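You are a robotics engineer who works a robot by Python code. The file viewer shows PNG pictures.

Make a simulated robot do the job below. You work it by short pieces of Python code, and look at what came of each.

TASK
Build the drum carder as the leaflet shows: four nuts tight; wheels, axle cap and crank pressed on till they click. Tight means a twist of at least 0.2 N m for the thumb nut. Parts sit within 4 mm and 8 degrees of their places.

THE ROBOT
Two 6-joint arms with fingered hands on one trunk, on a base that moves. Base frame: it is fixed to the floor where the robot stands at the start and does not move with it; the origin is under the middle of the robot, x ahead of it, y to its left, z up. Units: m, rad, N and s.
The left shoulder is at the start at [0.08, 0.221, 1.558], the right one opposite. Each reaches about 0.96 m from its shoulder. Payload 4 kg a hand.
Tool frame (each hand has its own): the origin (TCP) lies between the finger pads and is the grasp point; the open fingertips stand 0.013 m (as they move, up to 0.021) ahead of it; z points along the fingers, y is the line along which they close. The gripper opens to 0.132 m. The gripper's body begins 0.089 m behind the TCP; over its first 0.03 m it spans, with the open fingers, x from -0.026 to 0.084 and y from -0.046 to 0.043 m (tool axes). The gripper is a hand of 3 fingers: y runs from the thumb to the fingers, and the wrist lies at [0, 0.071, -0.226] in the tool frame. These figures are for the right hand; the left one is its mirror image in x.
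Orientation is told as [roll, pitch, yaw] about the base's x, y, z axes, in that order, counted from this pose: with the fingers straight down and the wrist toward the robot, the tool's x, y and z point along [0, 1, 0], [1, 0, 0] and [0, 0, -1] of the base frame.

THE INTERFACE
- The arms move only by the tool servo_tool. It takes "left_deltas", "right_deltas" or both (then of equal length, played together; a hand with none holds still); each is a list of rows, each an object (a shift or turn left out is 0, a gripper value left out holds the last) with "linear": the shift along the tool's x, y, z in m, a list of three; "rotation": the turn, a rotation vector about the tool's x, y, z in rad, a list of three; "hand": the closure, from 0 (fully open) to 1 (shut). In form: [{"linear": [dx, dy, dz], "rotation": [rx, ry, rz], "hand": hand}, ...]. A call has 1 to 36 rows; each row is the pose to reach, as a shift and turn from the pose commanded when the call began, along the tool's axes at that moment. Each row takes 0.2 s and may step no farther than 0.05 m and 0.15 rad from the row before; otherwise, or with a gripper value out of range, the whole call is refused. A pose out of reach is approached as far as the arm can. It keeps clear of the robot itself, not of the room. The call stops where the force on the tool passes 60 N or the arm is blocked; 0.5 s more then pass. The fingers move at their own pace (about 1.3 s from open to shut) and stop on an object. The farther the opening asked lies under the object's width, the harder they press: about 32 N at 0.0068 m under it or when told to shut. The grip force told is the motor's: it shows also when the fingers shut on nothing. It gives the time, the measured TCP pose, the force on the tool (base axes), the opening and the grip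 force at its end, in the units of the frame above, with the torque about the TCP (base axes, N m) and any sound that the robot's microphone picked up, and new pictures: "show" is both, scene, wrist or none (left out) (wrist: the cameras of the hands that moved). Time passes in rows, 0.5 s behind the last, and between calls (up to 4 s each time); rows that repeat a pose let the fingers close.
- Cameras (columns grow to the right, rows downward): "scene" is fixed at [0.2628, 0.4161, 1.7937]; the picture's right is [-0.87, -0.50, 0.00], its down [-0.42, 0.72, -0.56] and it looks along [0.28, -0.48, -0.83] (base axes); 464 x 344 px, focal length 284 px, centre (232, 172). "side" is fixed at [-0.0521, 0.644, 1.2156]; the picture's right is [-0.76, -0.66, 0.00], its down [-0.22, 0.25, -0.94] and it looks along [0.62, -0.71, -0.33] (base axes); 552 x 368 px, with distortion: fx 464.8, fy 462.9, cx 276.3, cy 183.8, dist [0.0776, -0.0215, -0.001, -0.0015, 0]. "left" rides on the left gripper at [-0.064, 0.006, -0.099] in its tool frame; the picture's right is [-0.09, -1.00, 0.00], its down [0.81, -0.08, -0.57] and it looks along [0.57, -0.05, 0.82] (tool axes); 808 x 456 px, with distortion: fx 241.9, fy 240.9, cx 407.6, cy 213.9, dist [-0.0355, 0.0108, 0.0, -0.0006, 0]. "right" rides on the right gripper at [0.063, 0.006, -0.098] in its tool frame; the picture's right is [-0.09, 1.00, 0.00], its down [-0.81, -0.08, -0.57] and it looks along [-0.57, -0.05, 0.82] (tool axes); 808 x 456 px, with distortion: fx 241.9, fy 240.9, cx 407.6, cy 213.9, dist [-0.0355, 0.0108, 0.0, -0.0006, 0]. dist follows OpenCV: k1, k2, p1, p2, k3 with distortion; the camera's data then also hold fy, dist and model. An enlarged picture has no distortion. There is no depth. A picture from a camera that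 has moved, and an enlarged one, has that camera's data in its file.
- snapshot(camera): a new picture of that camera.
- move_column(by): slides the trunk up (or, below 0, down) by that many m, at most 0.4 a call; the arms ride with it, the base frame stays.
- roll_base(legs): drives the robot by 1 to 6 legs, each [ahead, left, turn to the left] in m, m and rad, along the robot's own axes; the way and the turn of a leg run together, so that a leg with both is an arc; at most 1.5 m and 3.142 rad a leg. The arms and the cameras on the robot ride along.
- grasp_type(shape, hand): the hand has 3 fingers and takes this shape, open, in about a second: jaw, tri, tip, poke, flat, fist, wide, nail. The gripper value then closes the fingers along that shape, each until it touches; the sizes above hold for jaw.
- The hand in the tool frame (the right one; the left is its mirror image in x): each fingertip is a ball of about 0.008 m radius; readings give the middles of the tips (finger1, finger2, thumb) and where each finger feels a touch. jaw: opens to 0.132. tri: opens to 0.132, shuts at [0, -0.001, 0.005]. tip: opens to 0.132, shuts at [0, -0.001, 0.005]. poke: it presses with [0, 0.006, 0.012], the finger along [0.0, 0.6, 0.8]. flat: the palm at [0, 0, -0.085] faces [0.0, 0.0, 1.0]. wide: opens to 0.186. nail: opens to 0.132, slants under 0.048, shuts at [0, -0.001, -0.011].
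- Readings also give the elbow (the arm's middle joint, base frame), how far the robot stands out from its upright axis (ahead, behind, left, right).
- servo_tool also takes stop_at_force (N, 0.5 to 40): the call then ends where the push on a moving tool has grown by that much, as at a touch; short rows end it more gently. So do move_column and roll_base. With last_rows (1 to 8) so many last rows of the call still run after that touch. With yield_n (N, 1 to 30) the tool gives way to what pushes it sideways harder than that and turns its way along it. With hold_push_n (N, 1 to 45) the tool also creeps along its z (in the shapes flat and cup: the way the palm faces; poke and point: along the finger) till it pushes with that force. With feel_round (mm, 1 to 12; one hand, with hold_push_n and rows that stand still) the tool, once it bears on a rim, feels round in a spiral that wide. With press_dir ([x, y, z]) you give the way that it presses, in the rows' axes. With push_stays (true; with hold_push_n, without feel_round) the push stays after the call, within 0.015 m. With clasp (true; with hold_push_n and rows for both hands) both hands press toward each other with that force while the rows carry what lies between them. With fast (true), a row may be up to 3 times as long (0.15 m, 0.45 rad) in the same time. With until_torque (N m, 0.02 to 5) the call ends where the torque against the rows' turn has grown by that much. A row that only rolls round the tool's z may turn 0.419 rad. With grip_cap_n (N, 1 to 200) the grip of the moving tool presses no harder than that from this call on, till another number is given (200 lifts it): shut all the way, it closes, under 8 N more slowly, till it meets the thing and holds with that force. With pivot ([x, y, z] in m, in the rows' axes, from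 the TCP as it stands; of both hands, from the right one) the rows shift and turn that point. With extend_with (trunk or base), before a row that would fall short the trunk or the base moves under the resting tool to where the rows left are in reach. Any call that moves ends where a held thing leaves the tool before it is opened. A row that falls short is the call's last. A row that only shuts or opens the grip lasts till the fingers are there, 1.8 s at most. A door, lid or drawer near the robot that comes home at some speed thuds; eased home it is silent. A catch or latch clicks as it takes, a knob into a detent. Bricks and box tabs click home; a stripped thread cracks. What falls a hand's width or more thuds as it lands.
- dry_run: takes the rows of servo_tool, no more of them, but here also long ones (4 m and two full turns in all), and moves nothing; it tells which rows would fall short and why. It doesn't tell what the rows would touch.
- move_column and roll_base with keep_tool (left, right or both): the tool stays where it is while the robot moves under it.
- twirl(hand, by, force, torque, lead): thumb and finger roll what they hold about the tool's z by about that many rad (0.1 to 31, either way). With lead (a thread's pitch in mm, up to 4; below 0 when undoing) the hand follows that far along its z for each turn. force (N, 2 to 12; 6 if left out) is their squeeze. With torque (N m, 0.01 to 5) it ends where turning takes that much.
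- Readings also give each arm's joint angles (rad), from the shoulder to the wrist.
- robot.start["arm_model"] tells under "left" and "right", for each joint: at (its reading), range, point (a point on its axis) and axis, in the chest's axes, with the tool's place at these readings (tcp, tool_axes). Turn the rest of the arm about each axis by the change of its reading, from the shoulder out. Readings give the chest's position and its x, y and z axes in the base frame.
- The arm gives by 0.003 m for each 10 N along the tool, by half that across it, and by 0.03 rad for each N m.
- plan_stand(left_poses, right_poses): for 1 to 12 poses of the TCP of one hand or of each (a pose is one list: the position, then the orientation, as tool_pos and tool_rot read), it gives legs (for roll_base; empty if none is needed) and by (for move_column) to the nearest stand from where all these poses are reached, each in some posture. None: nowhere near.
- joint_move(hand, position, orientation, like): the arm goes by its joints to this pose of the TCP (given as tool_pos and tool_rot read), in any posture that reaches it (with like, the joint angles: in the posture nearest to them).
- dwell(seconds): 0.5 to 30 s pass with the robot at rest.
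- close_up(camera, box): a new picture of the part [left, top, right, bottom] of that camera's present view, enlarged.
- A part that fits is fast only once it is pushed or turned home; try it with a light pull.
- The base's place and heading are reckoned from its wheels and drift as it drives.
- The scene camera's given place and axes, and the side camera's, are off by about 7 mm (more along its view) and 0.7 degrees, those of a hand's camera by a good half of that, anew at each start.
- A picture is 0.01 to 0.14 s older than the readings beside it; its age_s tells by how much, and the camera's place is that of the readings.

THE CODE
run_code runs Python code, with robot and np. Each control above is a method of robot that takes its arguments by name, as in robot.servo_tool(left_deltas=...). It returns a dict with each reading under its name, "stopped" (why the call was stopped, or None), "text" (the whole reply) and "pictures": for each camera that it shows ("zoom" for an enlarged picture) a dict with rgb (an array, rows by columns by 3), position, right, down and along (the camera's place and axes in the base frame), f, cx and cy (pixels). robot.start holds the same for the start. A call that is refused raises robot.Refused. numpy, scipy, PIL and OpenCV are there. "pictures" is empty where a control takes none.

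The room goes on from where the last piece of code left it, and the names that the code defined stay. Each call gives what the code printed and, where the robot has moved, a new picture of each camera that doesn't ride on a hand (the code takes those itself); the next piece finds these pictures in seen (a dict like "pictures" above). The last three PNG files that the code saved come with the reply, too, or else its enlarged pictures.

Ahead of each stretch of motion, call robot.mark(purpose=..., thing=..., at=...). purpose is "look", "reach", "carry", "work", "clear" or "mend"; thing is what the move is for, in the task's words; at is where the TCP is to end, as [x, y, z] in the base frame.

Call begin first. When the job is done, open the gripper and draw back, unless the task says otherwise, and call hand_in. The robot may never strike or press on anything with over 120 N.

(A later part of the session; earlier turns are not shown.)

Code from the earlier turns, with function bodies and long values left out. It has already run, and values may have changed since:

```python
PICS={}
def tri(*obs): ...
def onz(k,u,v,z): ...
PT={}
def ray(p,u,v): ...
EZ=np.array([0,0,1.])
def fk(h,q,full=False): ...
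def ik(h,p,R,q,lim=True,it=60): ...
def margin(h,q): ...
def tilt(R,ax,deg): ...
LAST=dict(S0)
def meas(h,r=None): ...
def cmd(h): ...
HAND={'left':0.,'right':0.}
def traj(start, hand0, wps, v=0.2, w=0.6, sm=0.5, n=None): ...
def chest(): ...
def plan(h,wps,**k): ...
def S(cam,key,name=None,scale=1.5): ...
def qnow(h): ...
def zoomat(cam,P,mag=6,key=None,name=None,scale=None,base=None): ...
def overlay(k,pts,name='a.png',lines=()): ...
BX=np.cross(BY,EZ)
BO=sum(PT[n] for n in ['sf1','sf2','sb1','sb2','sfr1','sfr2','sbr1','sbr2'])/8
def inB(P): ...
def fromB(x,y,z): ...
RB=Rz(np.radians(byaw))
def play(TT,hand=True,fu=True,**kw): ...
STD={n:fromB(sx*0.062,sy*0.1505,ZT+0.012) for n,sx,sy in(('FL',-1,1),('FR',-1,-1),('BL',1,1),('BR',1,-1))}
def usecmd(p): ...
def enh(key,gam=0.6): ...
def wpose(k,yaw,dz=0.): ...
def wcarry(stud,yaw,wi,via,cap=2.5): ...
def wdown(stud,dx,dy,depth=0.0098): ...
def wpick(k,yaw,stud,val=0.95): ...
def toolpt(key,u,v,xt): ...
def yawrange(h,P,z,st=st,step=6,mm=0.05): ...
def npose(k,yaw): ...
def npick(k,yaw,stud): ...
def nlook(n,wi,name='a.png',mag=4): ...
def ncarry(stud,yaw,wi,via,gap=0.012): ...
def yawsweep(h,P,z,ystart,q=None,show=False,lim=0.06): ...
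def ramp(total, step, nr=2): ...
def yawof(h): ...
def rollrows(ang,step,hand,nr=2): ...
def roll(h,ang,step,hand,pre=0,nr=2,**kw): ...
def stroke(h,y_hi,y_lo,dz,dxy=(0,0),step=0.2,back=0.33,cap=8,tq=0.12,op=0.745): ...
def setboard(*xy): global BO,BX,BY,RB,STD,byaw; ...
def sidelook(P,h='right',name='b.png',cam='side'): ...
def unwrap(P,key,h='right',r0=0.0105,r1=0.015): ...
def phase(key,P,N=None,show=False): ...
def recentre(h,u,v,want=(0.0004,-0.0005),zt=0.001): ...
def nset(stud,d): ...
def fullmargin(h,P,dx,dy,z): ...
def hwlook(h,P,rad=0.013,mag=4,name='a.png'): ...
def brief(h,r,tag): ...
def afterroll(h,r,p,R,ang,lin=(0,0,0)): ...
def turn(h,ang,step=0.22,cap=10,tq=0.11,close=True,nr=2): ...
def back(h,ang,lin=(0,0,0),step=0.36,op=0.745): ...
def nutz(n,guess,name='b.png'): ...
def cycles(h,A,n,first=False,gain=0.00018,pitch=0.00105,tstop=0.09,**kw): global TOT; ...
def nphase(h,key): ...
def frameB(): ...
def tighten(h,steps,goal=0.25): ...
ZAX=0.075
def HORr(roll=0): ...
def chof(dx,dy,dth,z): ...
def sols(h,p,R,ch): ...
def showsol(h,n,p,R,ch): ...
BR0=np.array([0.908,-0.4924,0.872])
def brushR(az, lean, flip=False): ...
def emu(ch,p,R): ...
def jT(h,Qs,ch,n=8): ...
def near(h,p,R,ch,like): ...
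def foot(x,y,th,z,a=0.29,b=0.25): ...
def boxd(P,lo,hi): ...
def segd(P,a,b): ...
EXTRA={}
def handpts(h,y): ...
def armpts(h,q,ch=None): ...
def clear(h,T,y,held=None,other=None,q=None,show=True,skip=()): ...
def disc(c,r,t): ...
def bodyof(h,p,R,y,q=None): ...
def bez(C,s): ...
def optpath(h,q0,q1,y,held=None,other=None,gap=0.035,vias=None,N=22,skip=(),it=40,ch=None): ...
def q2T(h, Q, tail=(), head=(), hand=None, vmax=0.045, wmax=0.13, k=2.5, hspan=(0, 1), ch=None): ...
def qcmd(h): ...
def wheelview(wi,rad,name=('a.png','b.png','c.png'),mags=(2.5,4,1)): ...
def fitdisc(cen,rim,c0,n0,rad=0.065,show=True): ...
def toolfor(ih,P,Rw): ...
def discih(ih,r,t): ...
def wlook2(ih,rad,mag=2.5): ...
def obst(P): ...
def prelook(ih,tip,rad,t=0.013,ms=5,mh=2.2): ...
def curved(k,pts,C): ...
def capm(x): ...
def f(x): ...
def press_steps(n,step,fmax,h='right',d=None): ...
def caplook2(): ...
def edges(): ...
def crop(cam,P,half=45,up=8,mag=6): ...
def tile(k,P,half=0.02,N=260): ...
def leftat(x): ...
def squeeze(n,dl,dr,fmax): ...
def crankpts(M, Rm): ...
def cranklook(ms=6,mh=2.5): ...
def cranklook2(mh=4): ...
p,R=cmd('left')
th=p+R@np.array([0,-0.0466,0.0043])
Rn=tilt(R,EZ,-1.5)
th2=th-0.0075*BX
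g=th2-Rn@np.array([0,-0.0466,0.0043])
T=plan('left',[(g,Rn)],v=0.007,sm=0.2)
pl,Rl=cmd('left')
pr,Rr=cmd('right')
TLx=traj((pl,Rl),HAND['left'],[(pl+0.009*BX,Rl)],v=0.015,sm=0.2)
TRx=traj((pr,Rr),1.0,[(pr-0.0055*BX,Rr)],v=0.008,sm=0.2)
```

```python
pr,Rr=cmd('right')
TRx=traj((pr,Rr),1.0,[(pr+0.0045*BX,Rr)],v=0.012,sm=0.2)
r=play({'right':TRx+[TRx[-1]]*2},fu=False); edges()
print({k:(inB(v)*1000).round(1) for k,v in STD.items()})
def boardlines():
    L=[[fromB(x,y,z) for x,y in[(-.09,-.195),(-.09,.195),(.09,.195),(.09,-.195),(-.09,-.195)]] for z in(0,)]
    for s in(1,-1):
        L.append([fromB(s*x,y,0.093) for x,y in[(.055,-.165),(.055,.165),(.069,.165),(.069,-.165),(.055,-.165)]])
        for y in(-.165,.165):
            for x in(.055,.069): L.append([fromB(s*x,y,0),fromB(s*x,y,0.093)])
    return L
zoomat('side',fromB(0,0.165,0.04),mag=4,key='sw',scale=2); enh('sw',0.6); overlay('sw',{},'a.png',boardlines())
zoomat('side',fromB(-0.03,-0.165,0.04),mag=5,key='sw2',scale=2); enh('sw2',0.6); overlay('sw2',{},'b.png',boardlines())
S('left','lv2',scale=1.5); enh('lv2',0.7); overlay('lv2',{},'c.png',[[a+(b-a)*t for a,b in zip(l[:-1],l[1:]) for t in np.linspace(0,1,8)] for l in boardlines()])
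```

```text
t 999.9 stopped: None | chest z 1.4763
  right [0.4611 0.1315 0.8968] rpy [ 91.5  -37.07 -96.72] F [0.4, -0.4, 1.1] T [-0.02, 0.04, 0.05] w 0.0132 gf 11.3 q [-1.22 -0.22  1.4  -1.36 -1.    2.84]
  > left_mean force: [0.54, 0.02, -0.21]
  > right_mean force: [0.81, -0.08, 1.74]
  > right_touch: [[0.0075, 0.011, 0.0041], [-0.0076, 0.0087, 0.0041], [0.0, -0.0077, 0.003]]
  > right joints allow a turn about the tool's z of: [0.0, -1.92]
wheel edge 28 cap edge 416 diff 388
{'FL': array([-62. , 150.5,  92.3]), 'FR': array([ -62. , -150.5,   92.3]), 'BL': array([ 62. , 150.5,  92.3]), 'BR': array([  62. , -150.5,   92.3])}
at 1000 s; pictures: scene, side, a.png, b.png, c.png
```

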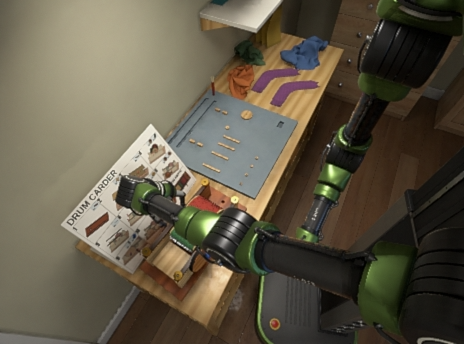

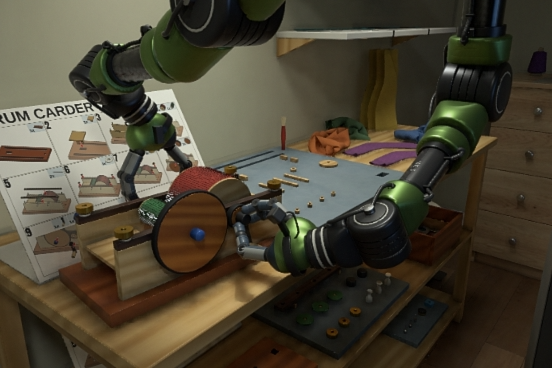

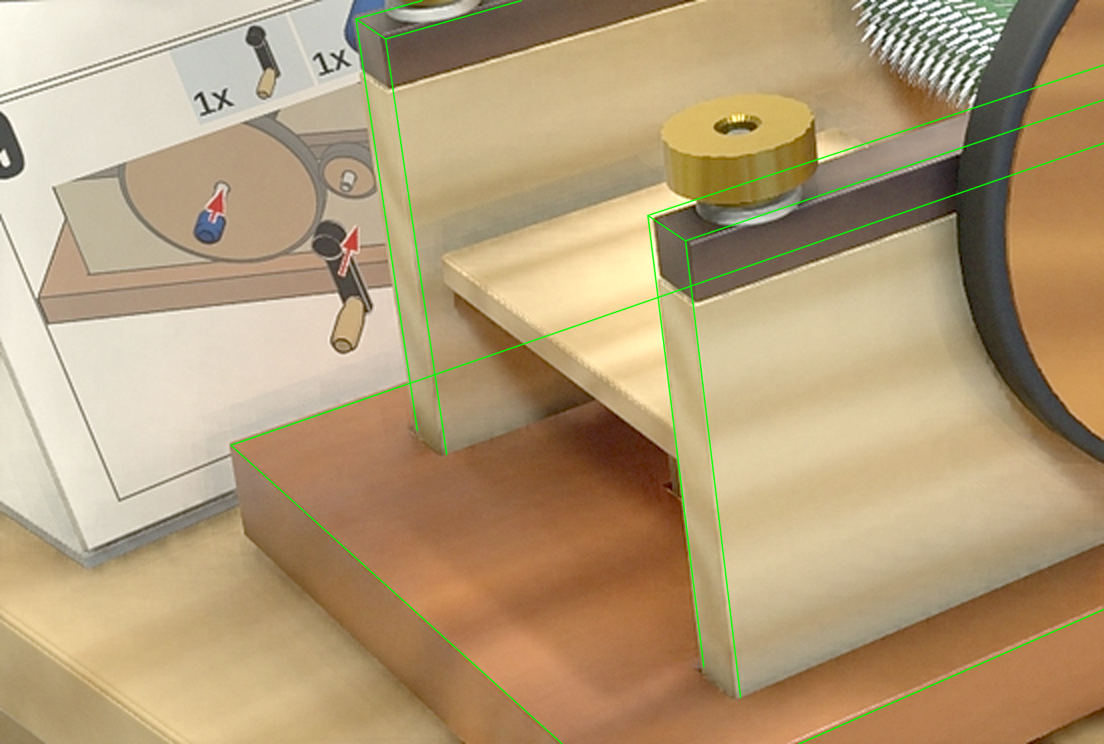

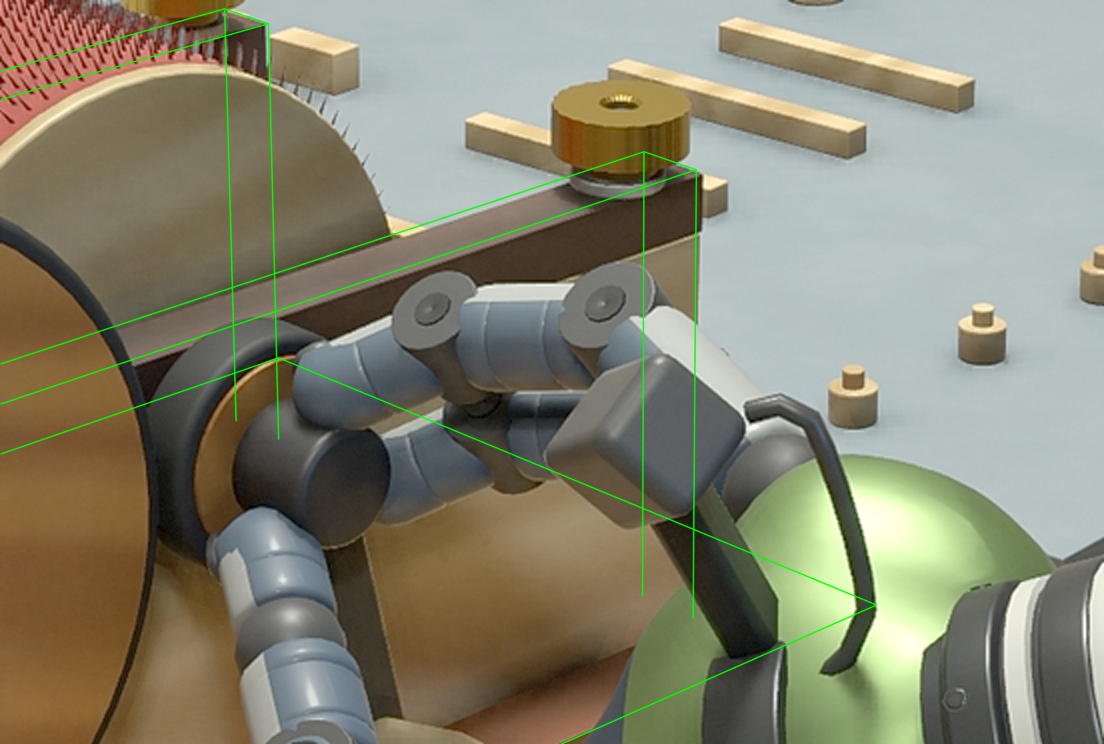

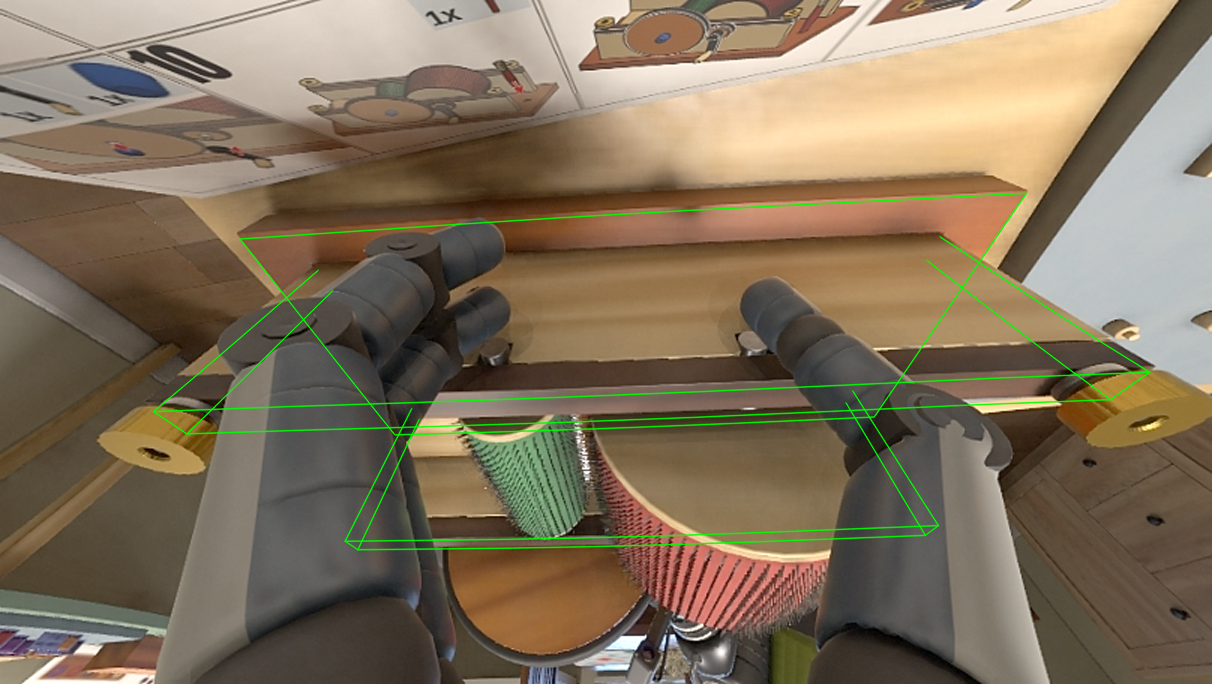

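```python
print(BR0); print({k:v for k,v in PT.items() if 'br' in k.lower() or 'hole' in k})
bp=np.array([0.908,-0.4924,0.87])
zoomat('side',bp,mag=6,key='bs',scale=2); enh('bs',0.7); overlay('bs',{'a':np.r_[bp[:2],0.8175],'b':np.r_[bp[:2],0.896],'c':np.r_[bp[:2],0.927]},'a.png')
zoomat('scene',bp,mag=6,key='bc',scale=2); enh('bc',0.7); overlay('bc',{'a':np.r_[bp[:2],0.8175],'b':np.r_[bp[:2],0.896],'c':np.r_[bp[:2],0.927]},'b.png')
hp=fromB(0,-0.165,0); zoomat('scene',hp,mag=6,key='hc',scale=2); enh('hc',0.7); overlay('hc',{'':hp},'c.png',boardlines())
```

```text
[ 0.908  -0.4924  0.872 ]
{'railhole': array([ 0.7923, -0.4457,  0.8423]), 'hole': array([0.5573, 0.0029, 0.8244]), 'sbr1': array([ 0.6274, -0.0027,  0.8243]), 'sbr2': array([ 0.611 , -0.0017,  0.8243]), 'railhole1': array([ 0.7817, -0.1422,  0.8468])}
at 1000 s; pictures: a.png, b.png, c.png
```

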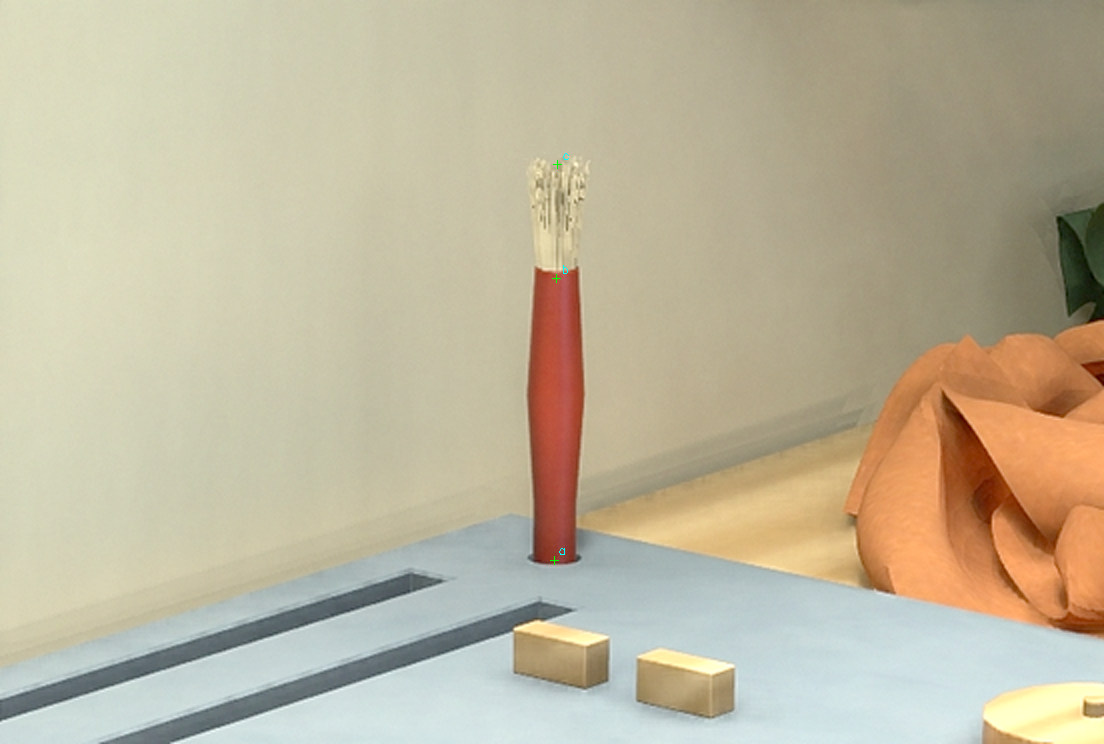

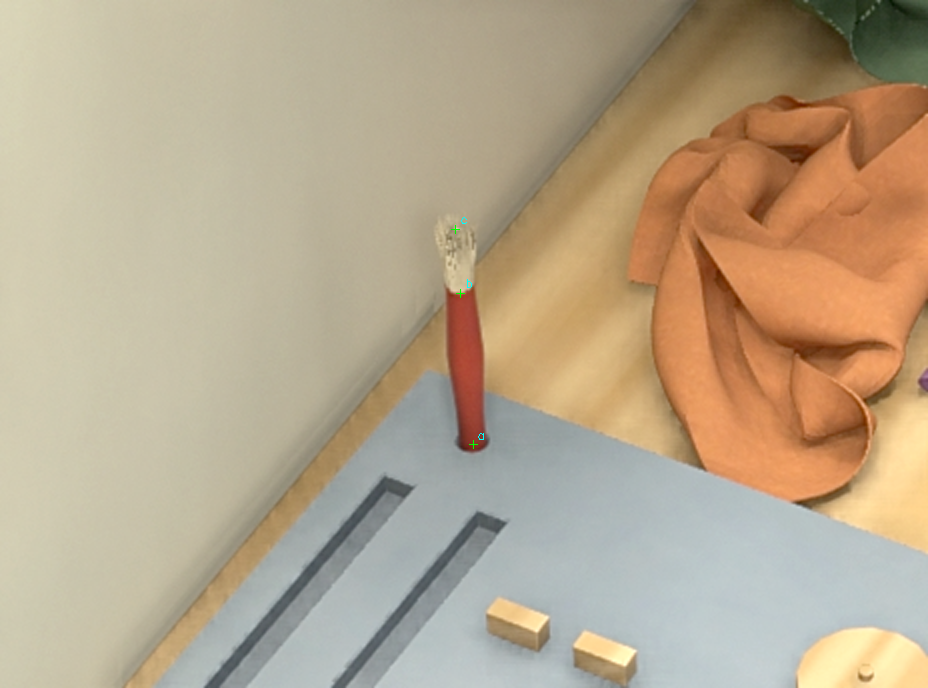

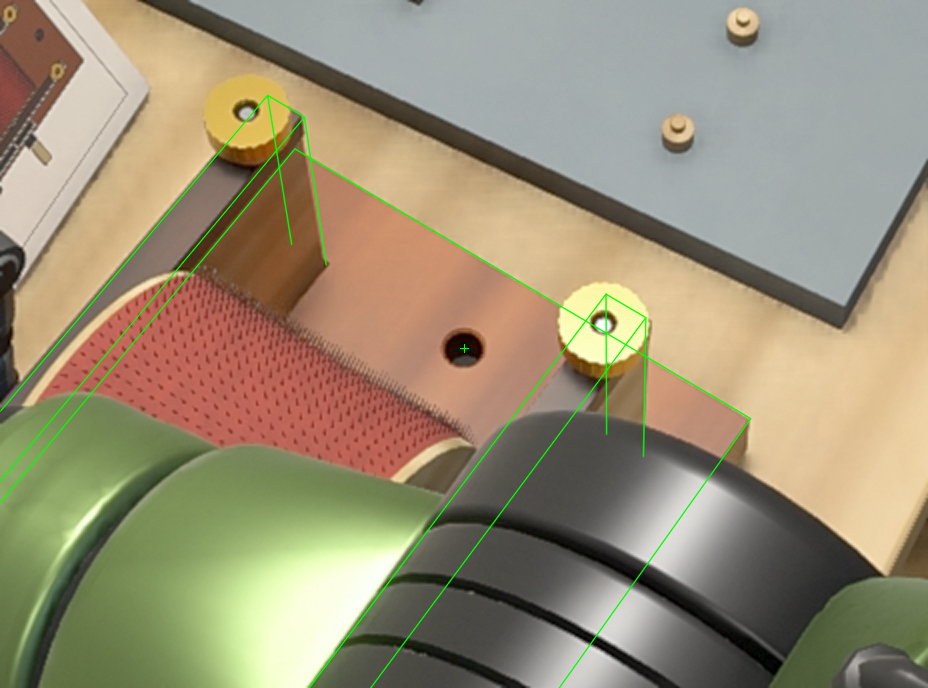

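```python
def brR(az,lean):  # camera on top, tool z leaning from straight down toward azimuth az
    d=np.array([np.cos(np.radians(az)),np.sin(np.radians(az)),0]); s,c=np.sin(np.radians(lean)),np.cos(np.radians(lean))
    z=s*d-c*EZ; x=c*d+s*EZ; return np.c_[x,np.cross(z,x),z]
print(np.allclose(brR(0,90),np.c_[EZ,[0,-1,0],[1,0,0]]))
a=tri(('bs',555,559),('bc',473,441)); b=tri(('bs',557,269),('bc',460,289)); print(a,b)
for v,u0,u1 in[(270,534,580),(400,527,585),(540,533,577)]:
    o,d0=ray(PICS['bs'],u0,v); o,d1=ray(PICS['bs'],u1,v); t=(bp-o)@d0; print('diam',np.linalg.norm(d1-d0)*t,'z',(o+d0*t)[2])
print('hole diam',np.linalg.norm(onz('hc',443,348,BO[2])-onz('hc',484,348,BO[2])),inB(onz('hc',463.5,347.5,BO[2]))*1000, 'mat hole',np.linalg.norm(onz('bc',457,441,0.8175)-onz('bc',490,441,0.8175)))
pc,Rc=chest(); G=np.array([0.908,-0.4924,0.872]); Gh=fromB(0,-0.165,0.056)
import itertools
for zt in (1.36,1.32,1.28,1.24):
    ch=(np.r_[pc[:2],zt],Rc)
    for lean in (65,75):
        out=[]
        for az in (-50,-35,-20,-5,10,25):
            R=brR(az,lean); p=G-R@np.array([0,0,0.005]); bestq=None
            for like in ([-0.5,0.5,0.8,-0.5,-1,2.5],[-0.5,0.5,0.8,1,1,0.5],[0,0.5,0.8,0,1,1.5],[0,0.5,0.8,0,-1,-1.5],[0,0.5,0.8,1.5,-0.5,0]):
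                q,e=ik('right',ch[1].T@(p-ch[0]),ch[1].T@R,np.array(like,float),lim=False); q[[3,5]]=(q[[3,5]]+np.pi)%(2*np.pi)-np.pi
                if e<1e-3 and (bestq is None or margin('right',q).min()>margin('right',bestq).min()): bestq=q
            if bestq is not None and margin('right',bestq).min()>0.1: out.append((az,bestq.round(2).tolist()))
        print(zt,lean,out)
```

```text
True
(array([ 0.9094, -0.4947,  0.817 ]), [0.0, 0.0]) (array([ 0.9073, -0.4917,  0.8987]), [0.2, 0.2])
diam 0.012467904719744514 z 0.8970039333367843
diam 0.015764018926561072 z 0.8627443454857116
diam 0.011980706186109732 z 0.8261179077195253
hole diam 0.013192222345016928 [   0.1921 -165.1849   -0.    ] mat hole 0.013970027308825671
1.36 65 [(-50, [0.79, 0.47, 1.0, 0.89, -0.37, 0.91]), (-35, [0.89, 0.48, 0.98, 1.19, -0.69, 0.52]), (-20, [0.99, 0.58, 0.81, 1.29, -1.0, 0.29])]
1.36 75 [(-50, [0.78, 0.46, 0.9, 1.6, -0.25, 0.09]), (-35, [0.89, 0.47, 0.88, 1.53, -0.62, 0.07]), (-20, [1.0, 0.58, 0.69, 1.53, -0.97, -0.05])]
1.32 65 [(-50, [0.79, 0.45, 1.15, 0.68, -0.46, 1.13]), (-35, [0.89, 0.46, 1.13, 1.05, -0.74, 0.7]), (-20, [0.99, 0.54, 0.99, 1.21, -1.05, 0.45]), (-5, [1.06, 0.72, 0.68, 1.27, -1.32, 0.2])]
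1.32 75 [(-50, [0.78, 0.42, 1.08, 1.09, -0.29, 0.61]), (-35, [0.89, 0.43, 1.06, 1.34, -0.64, 0.31]), (-20, [1.0, 0.52, 0.92, 1.42, -0.99, 0.14]), (-5, [1.07, 0.74, 0.54, 1.44, -1.29, -0.08])]
1.28 65 [(-50, [0.79, 0.44, 1.27, 0.56, -0.56, 1.27]), (-35, [0.89, 0.46, 1.25, 0.95, -0.81, 0.85]), (-20, [0.99, 0.53, 1.13, 1.15, -1.09, 0.58]), (-5, [1.06, 0.68, 0.87, 1.24, -1.36, 0.35])]
1.28 75 [(-50, [0.78, 0.41, 1.22, 0.79, -0.36, 0.93]), (-35, [0.89, 0.41, 1.21, 1.18, -0.68, 0.51]), (-20, [1.0, 0.49, 1.08, 1.33, -1.01, 0.3]), (-5, [1.07, 0.66, 0.8, 1.39, -1.32, 0.1])]
1.24 65 [(-50, [0.79, 0.45, 1.37, 0.48, -0.66, 1.37]), (-35, [0.89, 0.46, 1.35, 0.87, -0.88, 0.96]), (-20, [0.99, 0.54, 1.24, 1.1, -1.14, 0.69]), (-5, [1.06, 0.67, 1.01, 1.22, -1.41, 0.46]), (10, [1.1, 0.93, 0.53, 1.23, -1.62, 0.16])]
1.24 75 [(-50, [0.78, 0.41, 1.33, 0.61, -0.45, 1.12]), (-35, [0.89, 0.41, 1.32, 1.06, -0.73, 0.67]), (-20, [1.0, 0.49, 1.21, 1.26, -1.05, 0.44]), (-5, [1.07, 0.63, 0.96, 1.36, -1.35, 0.24]), (10, [1.12, 0.96, 0.34, 1.36, -1.59, -0.1])]
at 1000 s; pictures: none, as the robot has not moved
```

```python
def sols(p,R,ch,h='right'):
    out=[]
    for like in ([-0.5,0.2,1.5,-1,-1,2.5],[-0.5,0.2,1.5,1,1,0.5],[0,0.2,1.5,0,1,1.5],[0,0.2,1.5,0,-1,-1.5],[0.5,0.2,1.5,1.5,-0.5,0],[0.5,0.2,1.5,1.5,-1.5,0],[0,0,2,-1.5,1.5,-2.5]):
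        q,e=ik(h,ch[1].T@(p-ch[0]),ch[1].T@R,np.array(like,float),lim=False); q=(q+np.pi)%(2*np.pi)-np.pi
        if e<1e-3 and not any(np.abs(q-o).max()<0.05 for o in out) and q[2]>0: out.append(q)
    return out
def clr(p,R,q,ch,y=0.02):
    H,r=handpts('right',y); pc_,Rc_=ch; P=fk('right',q,True)[3]@Rc_.T+pc_; e,w=P[2],P[4]
    PP=np.r_[p+H@R.T,[e],[e+(w-e)*t for t in(0.33,0.66)]]; rr=np.r_[r,0.085,0.06,0.05]; o=obst(PP); B=(PP-BO)@RB
    o['frame']=np.minimum(boxd(B,[0.055,-0.165,0],[0.069,0.165,0.093]),boxd(B,[-0.069,-0.165,0],[-0.055,0.165,0.093]))
    return {k:round(float((d-rr).min()),3) for k,d in o.items() if (d-rr).min()<0.04},e.round(2)
for zt in (1.40,1.36):
    ch=(np.r_[pc[:2],zt],Rc)
    for lean in (70,):
        for az in (-45,-35):
            R=brR(az,lean); p=G-R@np.array([0,0,0.005])
            for q in sols(p,R,ch): print(zt,lean,'pick',az,q.round(2),margin('right',q).min().round(2),clr(p,R,q,ch))
        for az in (55,70,85):
            R=brR(az,lean); p=Gh-R@np.array([0,0,0.005])
            for q in sols(p,R,ch): print(zt,lean,'place',az,q.round(2),margin('right',q).min().round(2),clr(p,R,q,ch))
```

```text
1.4 70 pick -45 [ 0.82  0.51  0.75  1.63 -0.39  0.05] 0.71 ({'mat': 0.034, 'wall': 0.034}, array([ 0.42, -0.25,  1.09]))
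1.4 70 pick -45 [ 0.82  0.51  0.74 -1.51  0.39 -3.09] -0.09 ({'mat': 0.034, 'wall': 0.034}, array([ 0.42, -0.25,  1.09]))
1.4 70 pick -35 [ 0.89  0.53  0.71  1.57 -0.62  0.03] 0.67 ({'mat': 0.034, 'wall': 0.038}, array([ 0.42, -0.27,  1.1 ]))
1.4 70 pick -35 [ 0.89  0.53  0.71 -1.57  0.62 -3.11] -0.11 ({'mat': 0.034, 'wall': 0.038}, array([ 0.42, -0.27,  1.1 ]))
1.4 70 place 55 [ 0.59 -0.29  1.76  1.26 -1.87  0.04] 0.13 ({'frame': -0.003, 'board': 0.036, 'drum': 0.037, 'nuts': 0.013}, array([ 0.16, -0.14,  1.03]))
1.4 70 place 55 [ 0.59 -0.29  1.76 -1.88  1.87 -3.1 ] -0.1 ({'frame': -0.003, 'board': 0.036, 'drum': 0.037, 'nuts': 0.013}, array([ 0.16, -0.14,  1.03]))
1.4 70 place 70 [ 0.58 -0.13  1.63  1.21 -2.12 -0.03] -0.11 ({'frame': 0.003, 'board': 0.036, 'nuts': 0.019}, array([ 0.22, -0.15,  1.02]))
1.4 70 place 70 [ 0.58 -0.13  1.63 -1.93  2.12  3.11] -0.11 ({'frame': 0.003, 'board': 0.036, 'nuts': 0.019}, array([ 0.22, -0.15,  1.02]))
1.4 70 place 85 [ 0.53  0.02  1.46  1.12 -2.31 -0.15] -0.3 ({'frame': 0.013, 'board': 0.036, 'nuts': 0.016}, array([ 0.27, -0.16,  1.03]))
1.4 70 place 85 [ 0.53  0.02  1.46 -2.02  2.31  3.  ] -0.3 ({'frame': 0.013, 'board': 0.036, 'nuts': 0.016}, array([ 0.27, -0.16,  1.03]))
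1.36 70 pick -45 [ 0.82  0.45  0.97  1.25 -0.41  0.47] 0.93 ({'mat': 0.034, 'wall': 0.034}, array([ 0.41, -0.24,  1.04]))
1.36 70 pick -45 [ 0.82  0.45  0.97 -1.89  0.41 -2.68] 0.33 ({'mat': 0.034, 'wall': 0.034}, array([ 0.41, -0.24,  1.04]))
1.36 70 pick -35 [ 0.89  0.47  0.94  1.34 -0.64  0.31] 0.9 ({'mat': 0.034, 'wall': 0.038}, array([ 0.4 , -0.26,  1.04]))
1.36 70 pick -35 [ 0.89  0.47  0.94 -1.8   0.64 -2.83] 0.17 ({'mat': 0.034, 'wall': 0.038}, array([ 0.4 , -0.26,  1.04]))
1.36 70 place 55 [ 0.59 -0.3   1.89  1.3  -1.91  0.15] 0.1 ({'frame': -0.003, 'board': 0.036, 'drum': 0.037, 'nuts': 0.013}, array([ 0.15, -0.14,  0.99]))
1.36 70 place 55 [ 0.59 -0.3   1.89 -1.85  1.91 -2.99] 0.01 ({'frame': -0.003, 'board': 0.036, 'drum': 0.037, 'nuts': 0.013}, array([ 0.15, -0.14,  0.99]))
1.36 70 place 70 [ 0.58 -0.15  1.76  1.28 -2.15  0.1 ] -0.15 ({'frame': 0.003, 'board': 0.036, 'nuts': 0.019}, array([ 0.21, -0.15,  0.98]))
1.36 70 place 70 [ 0.58 -0.15  1.76 -1.86  2.15 -3.04] -0.15 ({'frame': 0.003, 'board': 0.036, 'nuts': 0.019}, array([ 0.21, -0.15,  0.98]))
1.36 70 place 85 [ 0.53  0.01  1.6   1.23 -2.36  0.01] -0.35 ({'frame': 0.013, 'board': 0.036, 'nuts': 0.016}, array([ 0.27, -0.16,  0.99]))
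1.36 70 place 85 [ 0.53  0.01  1.6  -1.91  2.36 -3.14] -0.35 ({'frame': 0.013, 'board': 0.036, 'nuts': 0.016}, array([ 0.27, -0.16,  0.99]))
at 1000 s; pictures: none, as the robot has not moved
```

```python
def handfine(y):
    P=[];r=[]
    for x,sg in((0.012,1),(-0.012,1),(0,-1)):
        K=np.array([(y,0.0045,0.0088),(max(y,0.3*y+0.032)+0.002,-0.018,0.011),(0.45*y+0.038,-0.05,0.013),(0.03,-0.085,0.015)])
        for a,b in zip(K[:-1],K[1:]):
            for t in(0,0.33,0.67): k=a+(b-a)*t; P.append([x,sg*k[0],k[1]]); r.append(k[2]-(0.001 if t else 0))
    P+=[[0,0,-0.125],[0.07,0.006,-0.11],[0.07,0.006,-0.14],[0,0.03,-0.175],[0,0.071,-0.226]]; r+=[0.048,0.022,0.022,0.045,0.06]
    return np.array(P),np.array(r)
def obst2(PP):
    o=obst(PP); B=(PP-BO)@RB
    o['frame']=np.minimum(boxd(B,[0.055,-0.165,0],[0.069,0.165,0.093]),boxd(B,[-0.069,-0.165,0],[-0.055,0.165,0.093]))
    o['nuts']=np.min([np.hypot(np.maximum(np.hypot(B[:,0]-sx*0.062,B[:,1]-sy*0.1505)-0.013,0),np.maximum(np.maximum(0.093-B[:,2],B[:,2]-0.111),0)) for sx in(1,-1) for sy in(1,-1)],0)
    return o
def clr2(p,R,q,ch,y=0.02):
    H,r=handfine(y); pc_,Rc_=ch; P=fk('right',q,True)[3]@Rc_.T+pc_; e,w=P[2],P[4]
    PP=np.r_[p+H@R.T,[e],[e+(w-e)*t for t in(0.33,0.66)]]; rr=np.r_[r,0.085,0.06,0.05]; o=obst2(PP)
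    k=min(o,key=lambda k:(o[k]-rr).min()); return round(float((o[k]-rr).min()),3),k
G=np.array([0.9077,-0.4923,0.882]); Gh=fromB(0,-0.165,0.062)
def brR2(az,lean): return brR(az,lean) if lean>=0 else brR(az+180,lean)
res={}
for zt in (1.34,1.28):
  ch=(np.r_[pc[:2],zt],Rc)
  for lean in (-40,-25,25,40,55,70,80):
    for name,GG,azs in(('pick',G,range(-65,30,15)),('place',Gh,range(-30,121,15))):
        out=[]
        for az in azs:
            R=brR2(az,lean); p=GG-R@np.array([0,0,0.005])
            for q in sols(p,R,ch):
                m=margin('right',q).min(); c=clr2(p,R,q,ch)
                if m>0.1 and c[0]>0.007: out.append((c[0],c[1],az,round(float(m),2),q.round(2).tolist()))
        out.sort(reverse=True); print(zt,lean,name,out[:2])
```

```text
1.34 -40 pick [(0.041, 'shelf', 10, 0.99, [0.88, 0.64, 1.03, -0.27, -0.76, -1.89]), (0.039, 'wall', -5, 1.02, [0.8, 0.63, 1.05, -0.58, -0.91, -1.49])]
1.34 -40 place []
1.34 -25 pick [(0.039, 'shelf', 10, 0.81, [0.82, 0.79, 0.85, -0.41, -0.94, -1.92]), (0.039, 'shelf', 10, 0.13, [0.82, 0.79, 0.85, 2.73, 0.94, 1.22])]
1.34 -25 place []
1.34 25 pick [(0.017, 'shelf', -50, 0.78, [0.86, 0.81, 0.82, 0.59, -1.05, 1.64]), (0.017, 'shelf', -50, 0.31, [0.86, 0.81, 0.82, -2.55, 1.05, -1.5])]
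1.34 25 place []
1.34 40 pick [(0.026, 'wall', -50, 1.02, [0.83, 0.62, 1.06, 0.54, -0.88, 1.54]), (0.026, 'wall', -50, 0.26, [0.83, 0.63, 1.06, -2.6, 0.88, -1.6])]
1.34 40 place []
1.34 55 pick [(0.038, 'wall', -35, 0.97, [0.9, 0.52, 1.11, 0.9, -0.86, 0.94]), (0.038, 'wall', -35, 0.62, [0.9, 0.52, 1.11, -2.25, 0.86, -2.2])]
1.34 55 place []
1.34 70 pick [(0.045, 'mat', -5, 0.52, [1.07, 0.74, 0.56, 1.37, -1.29, 0.02]), (0.043, 'wall', -20, 0.87, [0.99, 0.53, 0.92, 1.33, -1.0, 0.27])]
1.34 70 place []
1.34 80 pick [(0.039, 'mat', -20, 0.76, [1.0, 0.54, 0.8, 1.57, -0.98, -0.08]), (0.038, 'wall', -35, 0.93, [0.89, 0.44, 0.96, 1.58, -0.62, 0.01])]
1.34 80 place []
1.28 -40 pick [(0.041, 'shelf', 10, 0.99, [0.88, 0.65, 1.18, -0.23, -0.92, -1.95]), (0.039, 'wall', -5, 0.96, [0.8, 0.64, 1.2, -0.52, -1.05, -1.59])]
1.28 -40 place []
1.28 -25 pick [(0.039, 'shelf', 10, 0.92, [0.82, 0.81, 1.0, -0.37, -1.09, -2.0]), (0.037, 'wall', -5, 0.79, [0.78, 0.82, 0.97, -0.57, -1.21, -1.7])]
1.28 -25 place []
1.28 25 pick [(0.017, 'shelf', -50, 0.81, [0.86, 0.82, 0.98, 0.54, -1.2, 1.74]), (0.017, 'shelf', -50, 0.27, [0.86, 0.82, 0.98, -2.6, 1.2, -1.41])]
1.28 25 place []
1.28 40 pick [(0.026, 'wall', -50, 0.98, [0.83, 0.64, 1.2, 0.49, -1.02, 1.64]), (0.026, 'wall', -50, 0.21, [0.83, 0.64, 1.2, -2.66, 1.02, -1.51])]
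1.28 40 place []
1.28 55 pick [(0.038, 'wall', -35, 0.97, [0.9, 0.52, 1.27, 0.8, -0.98, 1.1]), (0.038, 'wall', -35, 0.52, [0.9, 0.53, 1.27, -2.34, 0.98, -2.04])]
1.28 55 place []
1.28 70 pick [(0.045, 'mat', -5, 0.66, [1.07, 0.66, 0.89, 1.3, -1.35, 0.27]), (0.045, 'mat', -5, 0.13, [1.07, 0.66, 0.89, -1.84, 1.35, -2.88])]
1.28 70 place []
1.28 80 pick [(0.039, 'mat', -5, 0.69, [1.08, 0.65, 0.78, 1.47, -1.32, 0.01]), (0.039, 'mat', -20, 0.87, [1.0, 0.48, 1.07, 1.42, -1.0, 0.18])]
1.28 80 place []
at 1000 s; pictures: none, as the robot has not moved
```

```python
for zt in (1.40,1.34):
  ch=(np.r_[pc[:2],zt],Rc)
  for lean in (-40,-25,0,25,40,55,70):
    out=[]
    for az in range(-75,166,15):
        R=brR2(az,lean); p=Gh+[0,0,0.004]-R@np.array([0,0,0.005]); ss=sols(p,R,ch)
        if not ss: continue
        q=max(ss,key=lambda q:margin('right',q).min()); c=clr2(p,R,q,ch,y=0.019)
        if c[0]>-0.002: out.append('%d: %.3f %s m%.2f(j%d)'%(az,c[0],c[1],margin('right',q).min(),margin('right',q).argmin()))
    print(zt,lean,out)
```

```text
1.4 -40 ['75: 0.001 nuts m0.39(j2)', '90: 0.007 frame m0.30(j3)', '105: 0.000 frame m0.48(j3)']
1.4 -25 ['0: 0.005 drum m-0.02(j4)', '90: 0.004 nuts m0.24(j5)', '150: 0.002 nuts m0.34(j4)', '165: 0.007 drum m0.19(j4)']
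1.4 0 ['-60: 0.003 nuts m-0.05(j5)', '-45: 0.014 nuts m0.25(j5)', '-30: 0.009 drum m0.44(j2)', '-15: 0.006 drum m0.45(j4)', '0: 0.005 drum m0.29(j4)', '15: 0.007 drum m0.13(j4)', '30: 0.012 drum m-0.02(j4)', '45: 0.008 nuts m-0.18(j4)', '135: 0.002 nuts m-0.58(j4)', '150: 0.004 drum m-0.49(j4)', '165: 0.003 drum m-0.38(j4)']
1.4 25 ['-45: 0.000 nuts m0.08(j5)', '-30: 0.001 drum m0.36(j2)', '-15: 0.003 drum m0.34(j2)', '0: 0.005 drum m0.35(j2)', '15: 0.008 nuts m0.38(j2)', '75: 0.002 frame m-0.30(j4)', '90: 0.001 nuts m-0.45(j4)', '165: 0.003 nuts m-0.51(j4)']
1.4 40 ['0: 0.003 nuts m0.35(j2)', '75: 0.004 frame m-0.24(j4)', '90: 0.004 nuts m-0.40(j4)', '105: -0.001 nuts m-0.54(j4)']
1.4 55 ['75: 0.006 frame m-0.20(j4)', '90: 0.006 frame m-0.38(j4)', '105: -0.000 frame m-0.52(j4)']
1.4 70 ['60: -0.001 frame m0.04(j4)', '75: 0.007 frame m-0.19(j4)', '90: 0.009 frame m-0.37(j4)', '105: 0.001 frame m-0.51(j4)']
1.34 -40 ['75: 0.001 nuts m0.23(j2)', '90: 0.007 frame m0.25(j3)', '105: 0.000 frame m0.40(j2)']
1.34 -25 ['0: 0.005 drum m-0.13(j4)', '90: 0.004 nuts m0.24(j2)', '150: 0.002 nuts m0.22(j4)', '165: 0.007 drum m0.08(j4)']
1.34 0 ['-60: 0.003 nuts m-0.07(j5)', '-45: 0.014 nuts m0.20(j5)', '-30: 0.009 drum m0.31(j2)', '-15: 0.006 drum m0.29(j4)', '0: 0.005 drum m0.15(j4)', '15: 0.007 drum m0.00(j4)', '30: 0.012 drum m-0.15(j4)', '45: 0.008 nuts m-0.30(j4)', '135: 0.002 nuts m-0.73(j4)', '150: 0.004 drum m-0.63(j4)', '165: 0.003 drum m-0.50(j4)']
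1.34 25 ['-45: 0.000 nuts m0.14(j5)', '-30: 0.001 drum m0.22(j2)', '-15: 0.003 drum m0.20(j2)', '0: 0.005 drum m0.20(j2)', '15: 0.008 nuts m0.23(j2)', '75: 0.002 frame m-0.41(j4)', '90: 0.001 nuts m-0.57(j4)', '165: 0.003 nuts m-0.65(j4)']
1.34 40 ['0: 0.003 nuts m0.18(j2)', '75: 0.004 frame m-0.33(j4)', '90: 0.004 nuts m-0.50(j4)', '105: -0.001 nuts m-0.65(j4)']
1.34 55 ['75: 0.006 frame m-0.27(j4)', '90: 0.006 frame m-0.46(j4)', '105: -0.000 frame m-0.62(j4)']
1.34 70 ['60: -0.001 frame m-0.01(j4)', '75: 0.007 frame m-0.24(j4)', '90: 0.009 frame m-0.44(j4)', '105: 0.001 frame m-0.60(j4)']
at 1000 s; pictures: none, as the robot has not moved
```

```python
G=np.array([0.9076,-0.4921,0.881]); Gh=fromB(0,-0.165,0.062)
for zt in (1.40,1.36):
  ch=(np.r_[pc[:2],zt],Rc)
  for lean in (-50,-60,-70):
    for name,GG,azs in(('pick',G,(-35,-20,-5,10)),('place',Gh,(70,78,86,94))):
      for az in azs:
        R=brR2(az,lean); p=GG-R@np.array([0,0,0.005]); ss=sols(p,R,ch)
        if not ss: continue
        c=clr2(p,R,ss[0],ch,y=0.019)
        print(zt,lean,name,az,c,[(q.round(2).tolist(),round(float(margin('right',q).min()),2)) for q in ss if margin('right',q).min()>0.05])
```

```text
1.4 -50 pick -35 (0.033, 'wall') [([0.66, 0.73, 0.61, -1.11, -1.08, -0.49], 0.57), ([0.66, 0.73, 0.61, 2.03, 1.08, 2.65], 0.35)]
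1.4 -50 pick -20 (0.036, 'wall') [([0.74, 0.6, 0.84, -0.99, -0.85, -0.8], 0.8), ([0.74, 0.6, 0.84, 2.15, 0.85, 2.34], 0.66)]
1.4 -50 pick -5 (0.041, 'wall') [([0.82, 0.56, 0.9, -0.76, -0.59, -1.16], 0.87), ([0.82, 0.56, 0.9, 2.38, 0.59, 1.98], 0.48)]
1.4 -50 pick 10 (0.046, 'wall') [([0.91, 0.6, 0.84, -0.25, -0.4, -1.78], 0.81)]
1.4 -50 place 70 (0.001, 'frame') [([0.28, -0.49, 2.12, 0.45, -0.65, -2.59], 0.41), ([0.28, -0.49, 2.12, -2.69, 0.65, 0.55], 0.17)]
1.4 -50 place 78 (0.004, 'frame') [([0.36, -0.44, 2.09, 0.67, -0.78, -2.86], 0.14), ([0.36, -0.44, 2.09, -2.47, 0.78, 0.28], 0.39)]
1.4 -50 place 86 (0.007, 'frame') [([0.41, -0.37, 2.04, -2.34, 0.93, 0.11], 0.52)]
1.4 -50 place 94 (0.007, 'frame') [([0.45, -0.3, 1.99, -2.26, 1.07, -0.01], 0.57)]
1.4 -60 pick -35 (0.034, 'wall') [([0.65, 0.67, 0.61, -1.28, -1.03, -0.25], 0.58), ([0.65, 0.67, 0.61, 1.86, 1.03, 2.9], 0.11)]
1.4 -60 pick -20 (0.038, 'wall') [([0.74, 0.54, 0.84, -1.19, -0.74, -0.51], 0.81), ([0.74, 0.54, 0.84, 1.95, 0.74, 2.63], 0.37)]
1.4 -60 pick -5 (0.038, 'mat') [([0.84, 0.51, 0.89, -0.98, -0.43, -0.84], 0.86), ([0.84, 0.51, 0.89, 2.17, 0.43, 2.3], 0.7)]
1.4 -60 pick 10 (0.038, 'mat') [([0.93, 0.56, 0.8, -0.11, -0.19, -1.81], 0.77)]
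1.4 -60 place 70 (0.002, 'frame') [([0.39, -0.51, 2.03, 0.88, -0.58, -2.92], 0.08), ([0.39, -0.51, 2.04, -2.26, 0.58, 0.22], 0.53)]
1.4 -60 place 78 (0.005, 'frame') [([0.46, -0.44, 1.99, -2.13, 0.77, 0.06], 0.57)]
1.4 -60 place 86 (0.01, 'frame') [([0.51, -0.36, 1.94, -2.07, 0.95, -0.04], 0.62)]
1.4 -60 place 94 (0.008, 'frame') [([0.53, -0.29, 1.89, -2.03, 1.1, -0.1], 0.68)]
1.4 -70 pick -35 (0.015, 'mat') [([0.64, 0.69, 0.46, -1.52, -1.0, 0.11], 0.43)]
1.4 -70 pick -20 (0.015, 'mat') [([0.74, 0.52, 0.76, -1.51, -0.67, -0.09], 0.72)]
1.4 -70 pick -5 (0.015, 'mat') [([0.85, 0.5, 0.8, -1.55, -0.32, -0.16], 0.77)]
1.4 -70 pick 10 (0.015, 'mat') [([0.95, 0.57, 0.67, -0.55, 0.07, -1.26], 0.64), ([0.95, 0.57, 0.67, 2.59, -0.07, 1.89], 0.28)]
1.4 -70 place 70 (0.002, 'frame') [([0.47, -0.5, 1.92, -1.83, 0.6, -0.1], 0.64)]
1.4 -70 place 78 (0.007, 'frame') [([0.54, -0.42, 1.88, -1.83, 0.81, -0.14], 0.69)]
1.4 -70 place 86 (0.012, 'frame') [([0.58, -0.34, 1.82, -1.83, 0.99, -0.16], 0.74)]
1.4 -70 place 94 (0.009, 'frame') [([0.59, -0.26, 1.76, -1.83, 1.14, -0.19], 0.81)]
1.36 -50 pick -35 (0.033, 'wall') [([0.66, 0.67, 0.83, -1.04, -1.16, -0.65], 0.79), ([0.66, 0.67, 0.83, 2.1, 1.16, 2.49], 0.51)]
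1.36 -50 pick -20 (0.036, 'wall') [([0.74, 0.57, 1.0, -0.9, -0.93, -0.94], 0.97), ([0.74, 0.57, 1.0, 2.24, 0.93, 2.2], 0.62)]
1.36 -50 pick -5 (0.041, 'wall') [([0.82, 0.54, 1.06, -0.64, -0.7, -1.3], 1.02), ([0.82, 0.54, 1.06, 2.5, 0.7, 1.84], 0.36)]
1.36 -50 pick 10 (0.046, 'wall') [([0.91, 0.57, 1.01, -0.19, -0.53, -1.85], 0.96)]
1.36 -50 place 70 (0.001, 'frame') [([0.28, -0.49, 2.24, 0.4, -0.75, -2.52], 0.33), ([0.28, -0.49, 2.24, -2.75, 0.75, 0.62], 0.12)]
1.36 -50 place 78 (0.004, 'frame') [([0.36, -0.43, 2.2, 0.61, -0.88, -2.76], 0.24), ([0.36, -0.43, 2.2, -2.53, 0.88, 0.38], 0.33)]
1.36 -50 place 86 (0.007, 'frame') [([0.41, -0.36, 2.16, 0.75, -1.01, -2.93], 0.07), ([0.41, -0.36, 2.16, -2.4, 1.01, 0.21], 0.41)]
1.36 -50 place 94 (0.007, 'frame') [([0.45, -0.29, 2.1, -2.3, 1.15, 0.09], 0.46)]
1.36 -60 pick -35 (0.034, 'wall') [([0.65, 0.61, 0.85, -1.19, -1.08, -0.43], 0.81), ([0.65, 0.61, 0.85, 1.96, 1.08, 2.71], 0.29)]
1.36 -60 pick -20 (0.038, 'wall') [([0.74, 0.5, 1.02, -1.06, -0.8, -0.7], 0.99), ([0.74, 0.5, 1.02, 2.08, 0.8, 2.45], 0.56)]
1.36 -60 pick -5 (0.038, 'mat') [([0.84, 0.48, 1.06, -0.77, -0.52, -1.08], 1.03), ([0.84, 0.48, 1.06, 2.37, 0.52, 2.06], 0.49)]
1.36 -60 pick 10 (0.038, 'mat') [([0.93, 0.52, 0.99, -0.06, -0.34, -1.86], 0.93)]
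1.36 -60 place 70 (0.002, 'frame') [([0.39, -0.52, 2.16, 0.77, -0.66, -2.78], 0.23), ([0.39, -0.52, 2.16, -2.37, 0.66, 0.37], 0.41)]
1.36 -60 place 78 (0.005, 'frame') [([0.46, -0.45, 2.12, -2.22, 0.84, 0.19], 0.45)]
1.36 -60 place 86 (0.01, 'frame') [([0.51, -0.37, 2.06, -2.14, 1.0, 0.08], 0.5)]
1.36 -60 place 94 (0.008, 'frame') [([0.53, -0.29, 2.0, -2.08, 1.15, 0.01], 0.56)]
1.36 -70 pick -35 (0.015, 'mat') [([0.64, 0.58, 0.79, -1.38, -1.03, -0.15], 0.75)]
1.36 -70 pick -20 (0.015, 'mat') [([0.74, 0.47, 0.97, -1.32, -0.7, -0.34], 0.94), ([0.74, 0.47, 0.97, 1.83, 0.7, 2.8], 0.2)]
1.36 -70 pick -5 (0.015, 'mat') [([0.85, 0.45, 1.01, -1.12, -0.35, -0.62], 0.97), ([0.85, 0.45, 1.01, 2.02, 0.35, 2.52], 0.48)]
1.36 -70 pick 10 (0.015, 'mat') [([0.95, 0.51, 0.91, 0.33, -0.12, -2.14], 0.86), ([0.95, 0.51, 0.91, -2.81, 0.12, 1.0], 0.06)]
1.36 -70 place 70 (0.002, 'frame') [([0.47, -0.52, 2.05, -1.97, 0.64, 0.07], 0.51)]
1.36 -70 place 78 (0.007, 'frame') [([0.54, -0.44, 2.01, -1.92, 0.84, 0.01], 0.56)]
1.36 -70 place 86 (0.012, 'frame') [([0.58, -0.36, 1.95, -1.9, 1.02, -0.04], 0.61)]
1.36 -70 place 94 (0.009, 'frame') [([0.59, -0.28, 1.89, -1.88, 1.17, -0.07], 0.68)]
at 1000 s; pictures: none, as the robot has not moved
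```

```python
ch=chest(); LEAN=-60
for az in (-12,-5,2):
    R=brR2(az,LEAN); p=G-R@np.array([0,0.0007,0.005]); print('pick',az,[(q.round(2).tolist(),round(float(margin('right',q).min()),2)) for q in sols(p,R,ch)])
for az in (86,89):
    R=brR2(az,LEAN); p=Gh-R@np.array([0,0.0007,0.005]); ss=sols(p,R,ch); print('place',az,clr2(p,R,ss[0],ch,0.019),[(q.round(2).tolist(),round(float(margin('right',q).min()),2)) for q in ss])
print(robot.start['left_tool_pos'],robot.start['left_tool_rot'],robot.start['left_joint angles'],robot.start['chest position'])
print(robot.start['right_tool_pos'],robot.start['right_tool_rot'],robot.start['right_joint angles'])
print(qnow('left'),qnow('right'))
```

```text
pick -12 []
pick -5 []
pick 2 []
place 86 (0.01, 'frame') [([0.51, -0.32, 1.69, 1.23, -0.86, 2.85], 0.15), ([0.51, -0.32, 1.68, -1.91, 0.86, -0.29], 0.83)]
place 89 (0.011, 'frame') [([0.52, -0.29, 1.66, 1.23, -0.92, 2.83], 0.17), ([0.52, -0.29, 1.66, -1.91, 0.92, -0.31], 0.86)]
[0.5997, 0.2194, 0.9424] [0.0, -0.002, -0.002] [0.0, 0.679, 0.0, 0.646, 0.0, -2.018, -0.002] [0.0037, -0.0008, 1.5586]
[0.3019, -0.5858, 0.9413] [0.001, 0.001, -0.001] [0.899, 0.227, 0.0, 1.36, -0.583, -1.995, -1.031]
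[-0.407  0.787  0.571  0.686 -1.581  1.353] [-1.216 -0.225  1.4   -1.36  -1.005  2.843]
at 1000 s; pictures: none, as the robot has not moved
```

```python
DZ=0.09; pc,Rc=chest(); ch2=(pc-[0,0,DZ],Rc)
EXTRA['crank']=(np.minimum(fromB(-0.142,-0.068,0.005),fromB(-0.085,-0.033,0.087))-[0.002,0.004,0],np.maximum(fromB(-0.142,-0.068,0.005),fromB(-0.085,-0.033,0.087))+[0,0.004,0])
camS=np.array([0.2628,0.4161,1.7937]); camD=np.array([-0.0521,0.644,1.2156])
targ=[fromB(0,-0.165,0),fromB(0,-0.165,0.11),fromB(-0.1,0.046,0.075),fromB(-0.1,-0.046,0.05),fromB(-0.062,0.15,0.1),fromB(0.062,0.15,0.1),G]
def leftbody(q,ch):
    p,R,A,P=fk('left',q,True); P=P@ch[1].T+ch[0]; p=ch[1]@p+ch[0]; R=ch[1]@R; H,r=handpts('left',0.07); s,e,w=P[0],P[2],P[4]
    PP=np.r_[p+H@R.T,[e+(w-e)*t for t in(0,0.33,0.66)],[s+(e-s)*t for t in(0,0.33,0.66)]]; return p,R,PP,np.r_[r,0.085,0.06,0.05,0.09,0.08,0.07]
ql=qnow('left'); out=[]
for q1_,q2_,q3_ in itertools.product((-0.1,0.05,0.2,0.35),(0.3,0.5,0.7,0.9),(0.9,1.2,1.5)):
    q=np.array([q1_,q2_,q3_,0.45,-1.75,1.35]); p,R,PP,rr=leftbody(q,ch2)
    vis=min((segd(PP,c,t)-rr).min() for c in(camS,camD) for t in targ); cl=min((d-rr).min() for d in obst(PP).values())
    if vis>0.0 and cl>0.08: out.append((round(float(np.linalg.norm(p+[0,0,DZ]-cmd('left')[0])),3),round(float(vis),3),round(float(cl),3),q.tolist(),p.round(3).tolist(),R[:,2].round(2).tolist()))
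out.sort(); print(*out[:8],sep='\n')
```

```text
(0.458, 0.002, 0.111, [0.05, 0.7, 1.5, 0.45, -1.75, 1.35], [0.713, 0.522, 1.093], [0.44, 0.44, -0.79])
(0.464, 0.007, 0.161, [0.2, 0.7, 1.2, 0.45, -1.75, 1.35], [0.643, 0.599, 0.97], [0.15, 0.36, -0.92])
(0.486, 0.035, 0.172, [0.2, 0.9, 0.9, 0.45, -1.75, 1.35], [0.668, 0.615, 0.99], [0.07, 0.31, -0.95])
(0.531, 0.007, 0.199, [0.2, 0.7, 1.5, 0.45, -1.75, 1.35], [0.667, 0.614, 1.093], [0.37, 0.5, -0.79])
(0.56, 0.035, 0.203, [0.2, 0.9, 1.2, 0.45, -1.75, 1.35], [0.702, 0.636, 1.11], [0.3, 0.45, -0.84])
(0.568, 0.029, 0.245, [0.35, 0.9, 0.9, 0.45, -1.75, 1.35], [0.608, 0.7, 0.99], [0.02, 0.32, -0.95])
(0.637, 0.029, 0.254, [0.35, 0.9, 1.2, 0.45, -1.75, 1.35], [0.639, 0.726, 1.11], [0.23, 0.49, -0.84])
(0.638, 0.035, 0.217, [0.2, 0.9, 1.5, 0.45, -1.75, 1.35], [0.705, 0.638, 1.237], [0.49, 0.57, -0.66])
at 1000 s; pictures: none, as the robot has not moved
```

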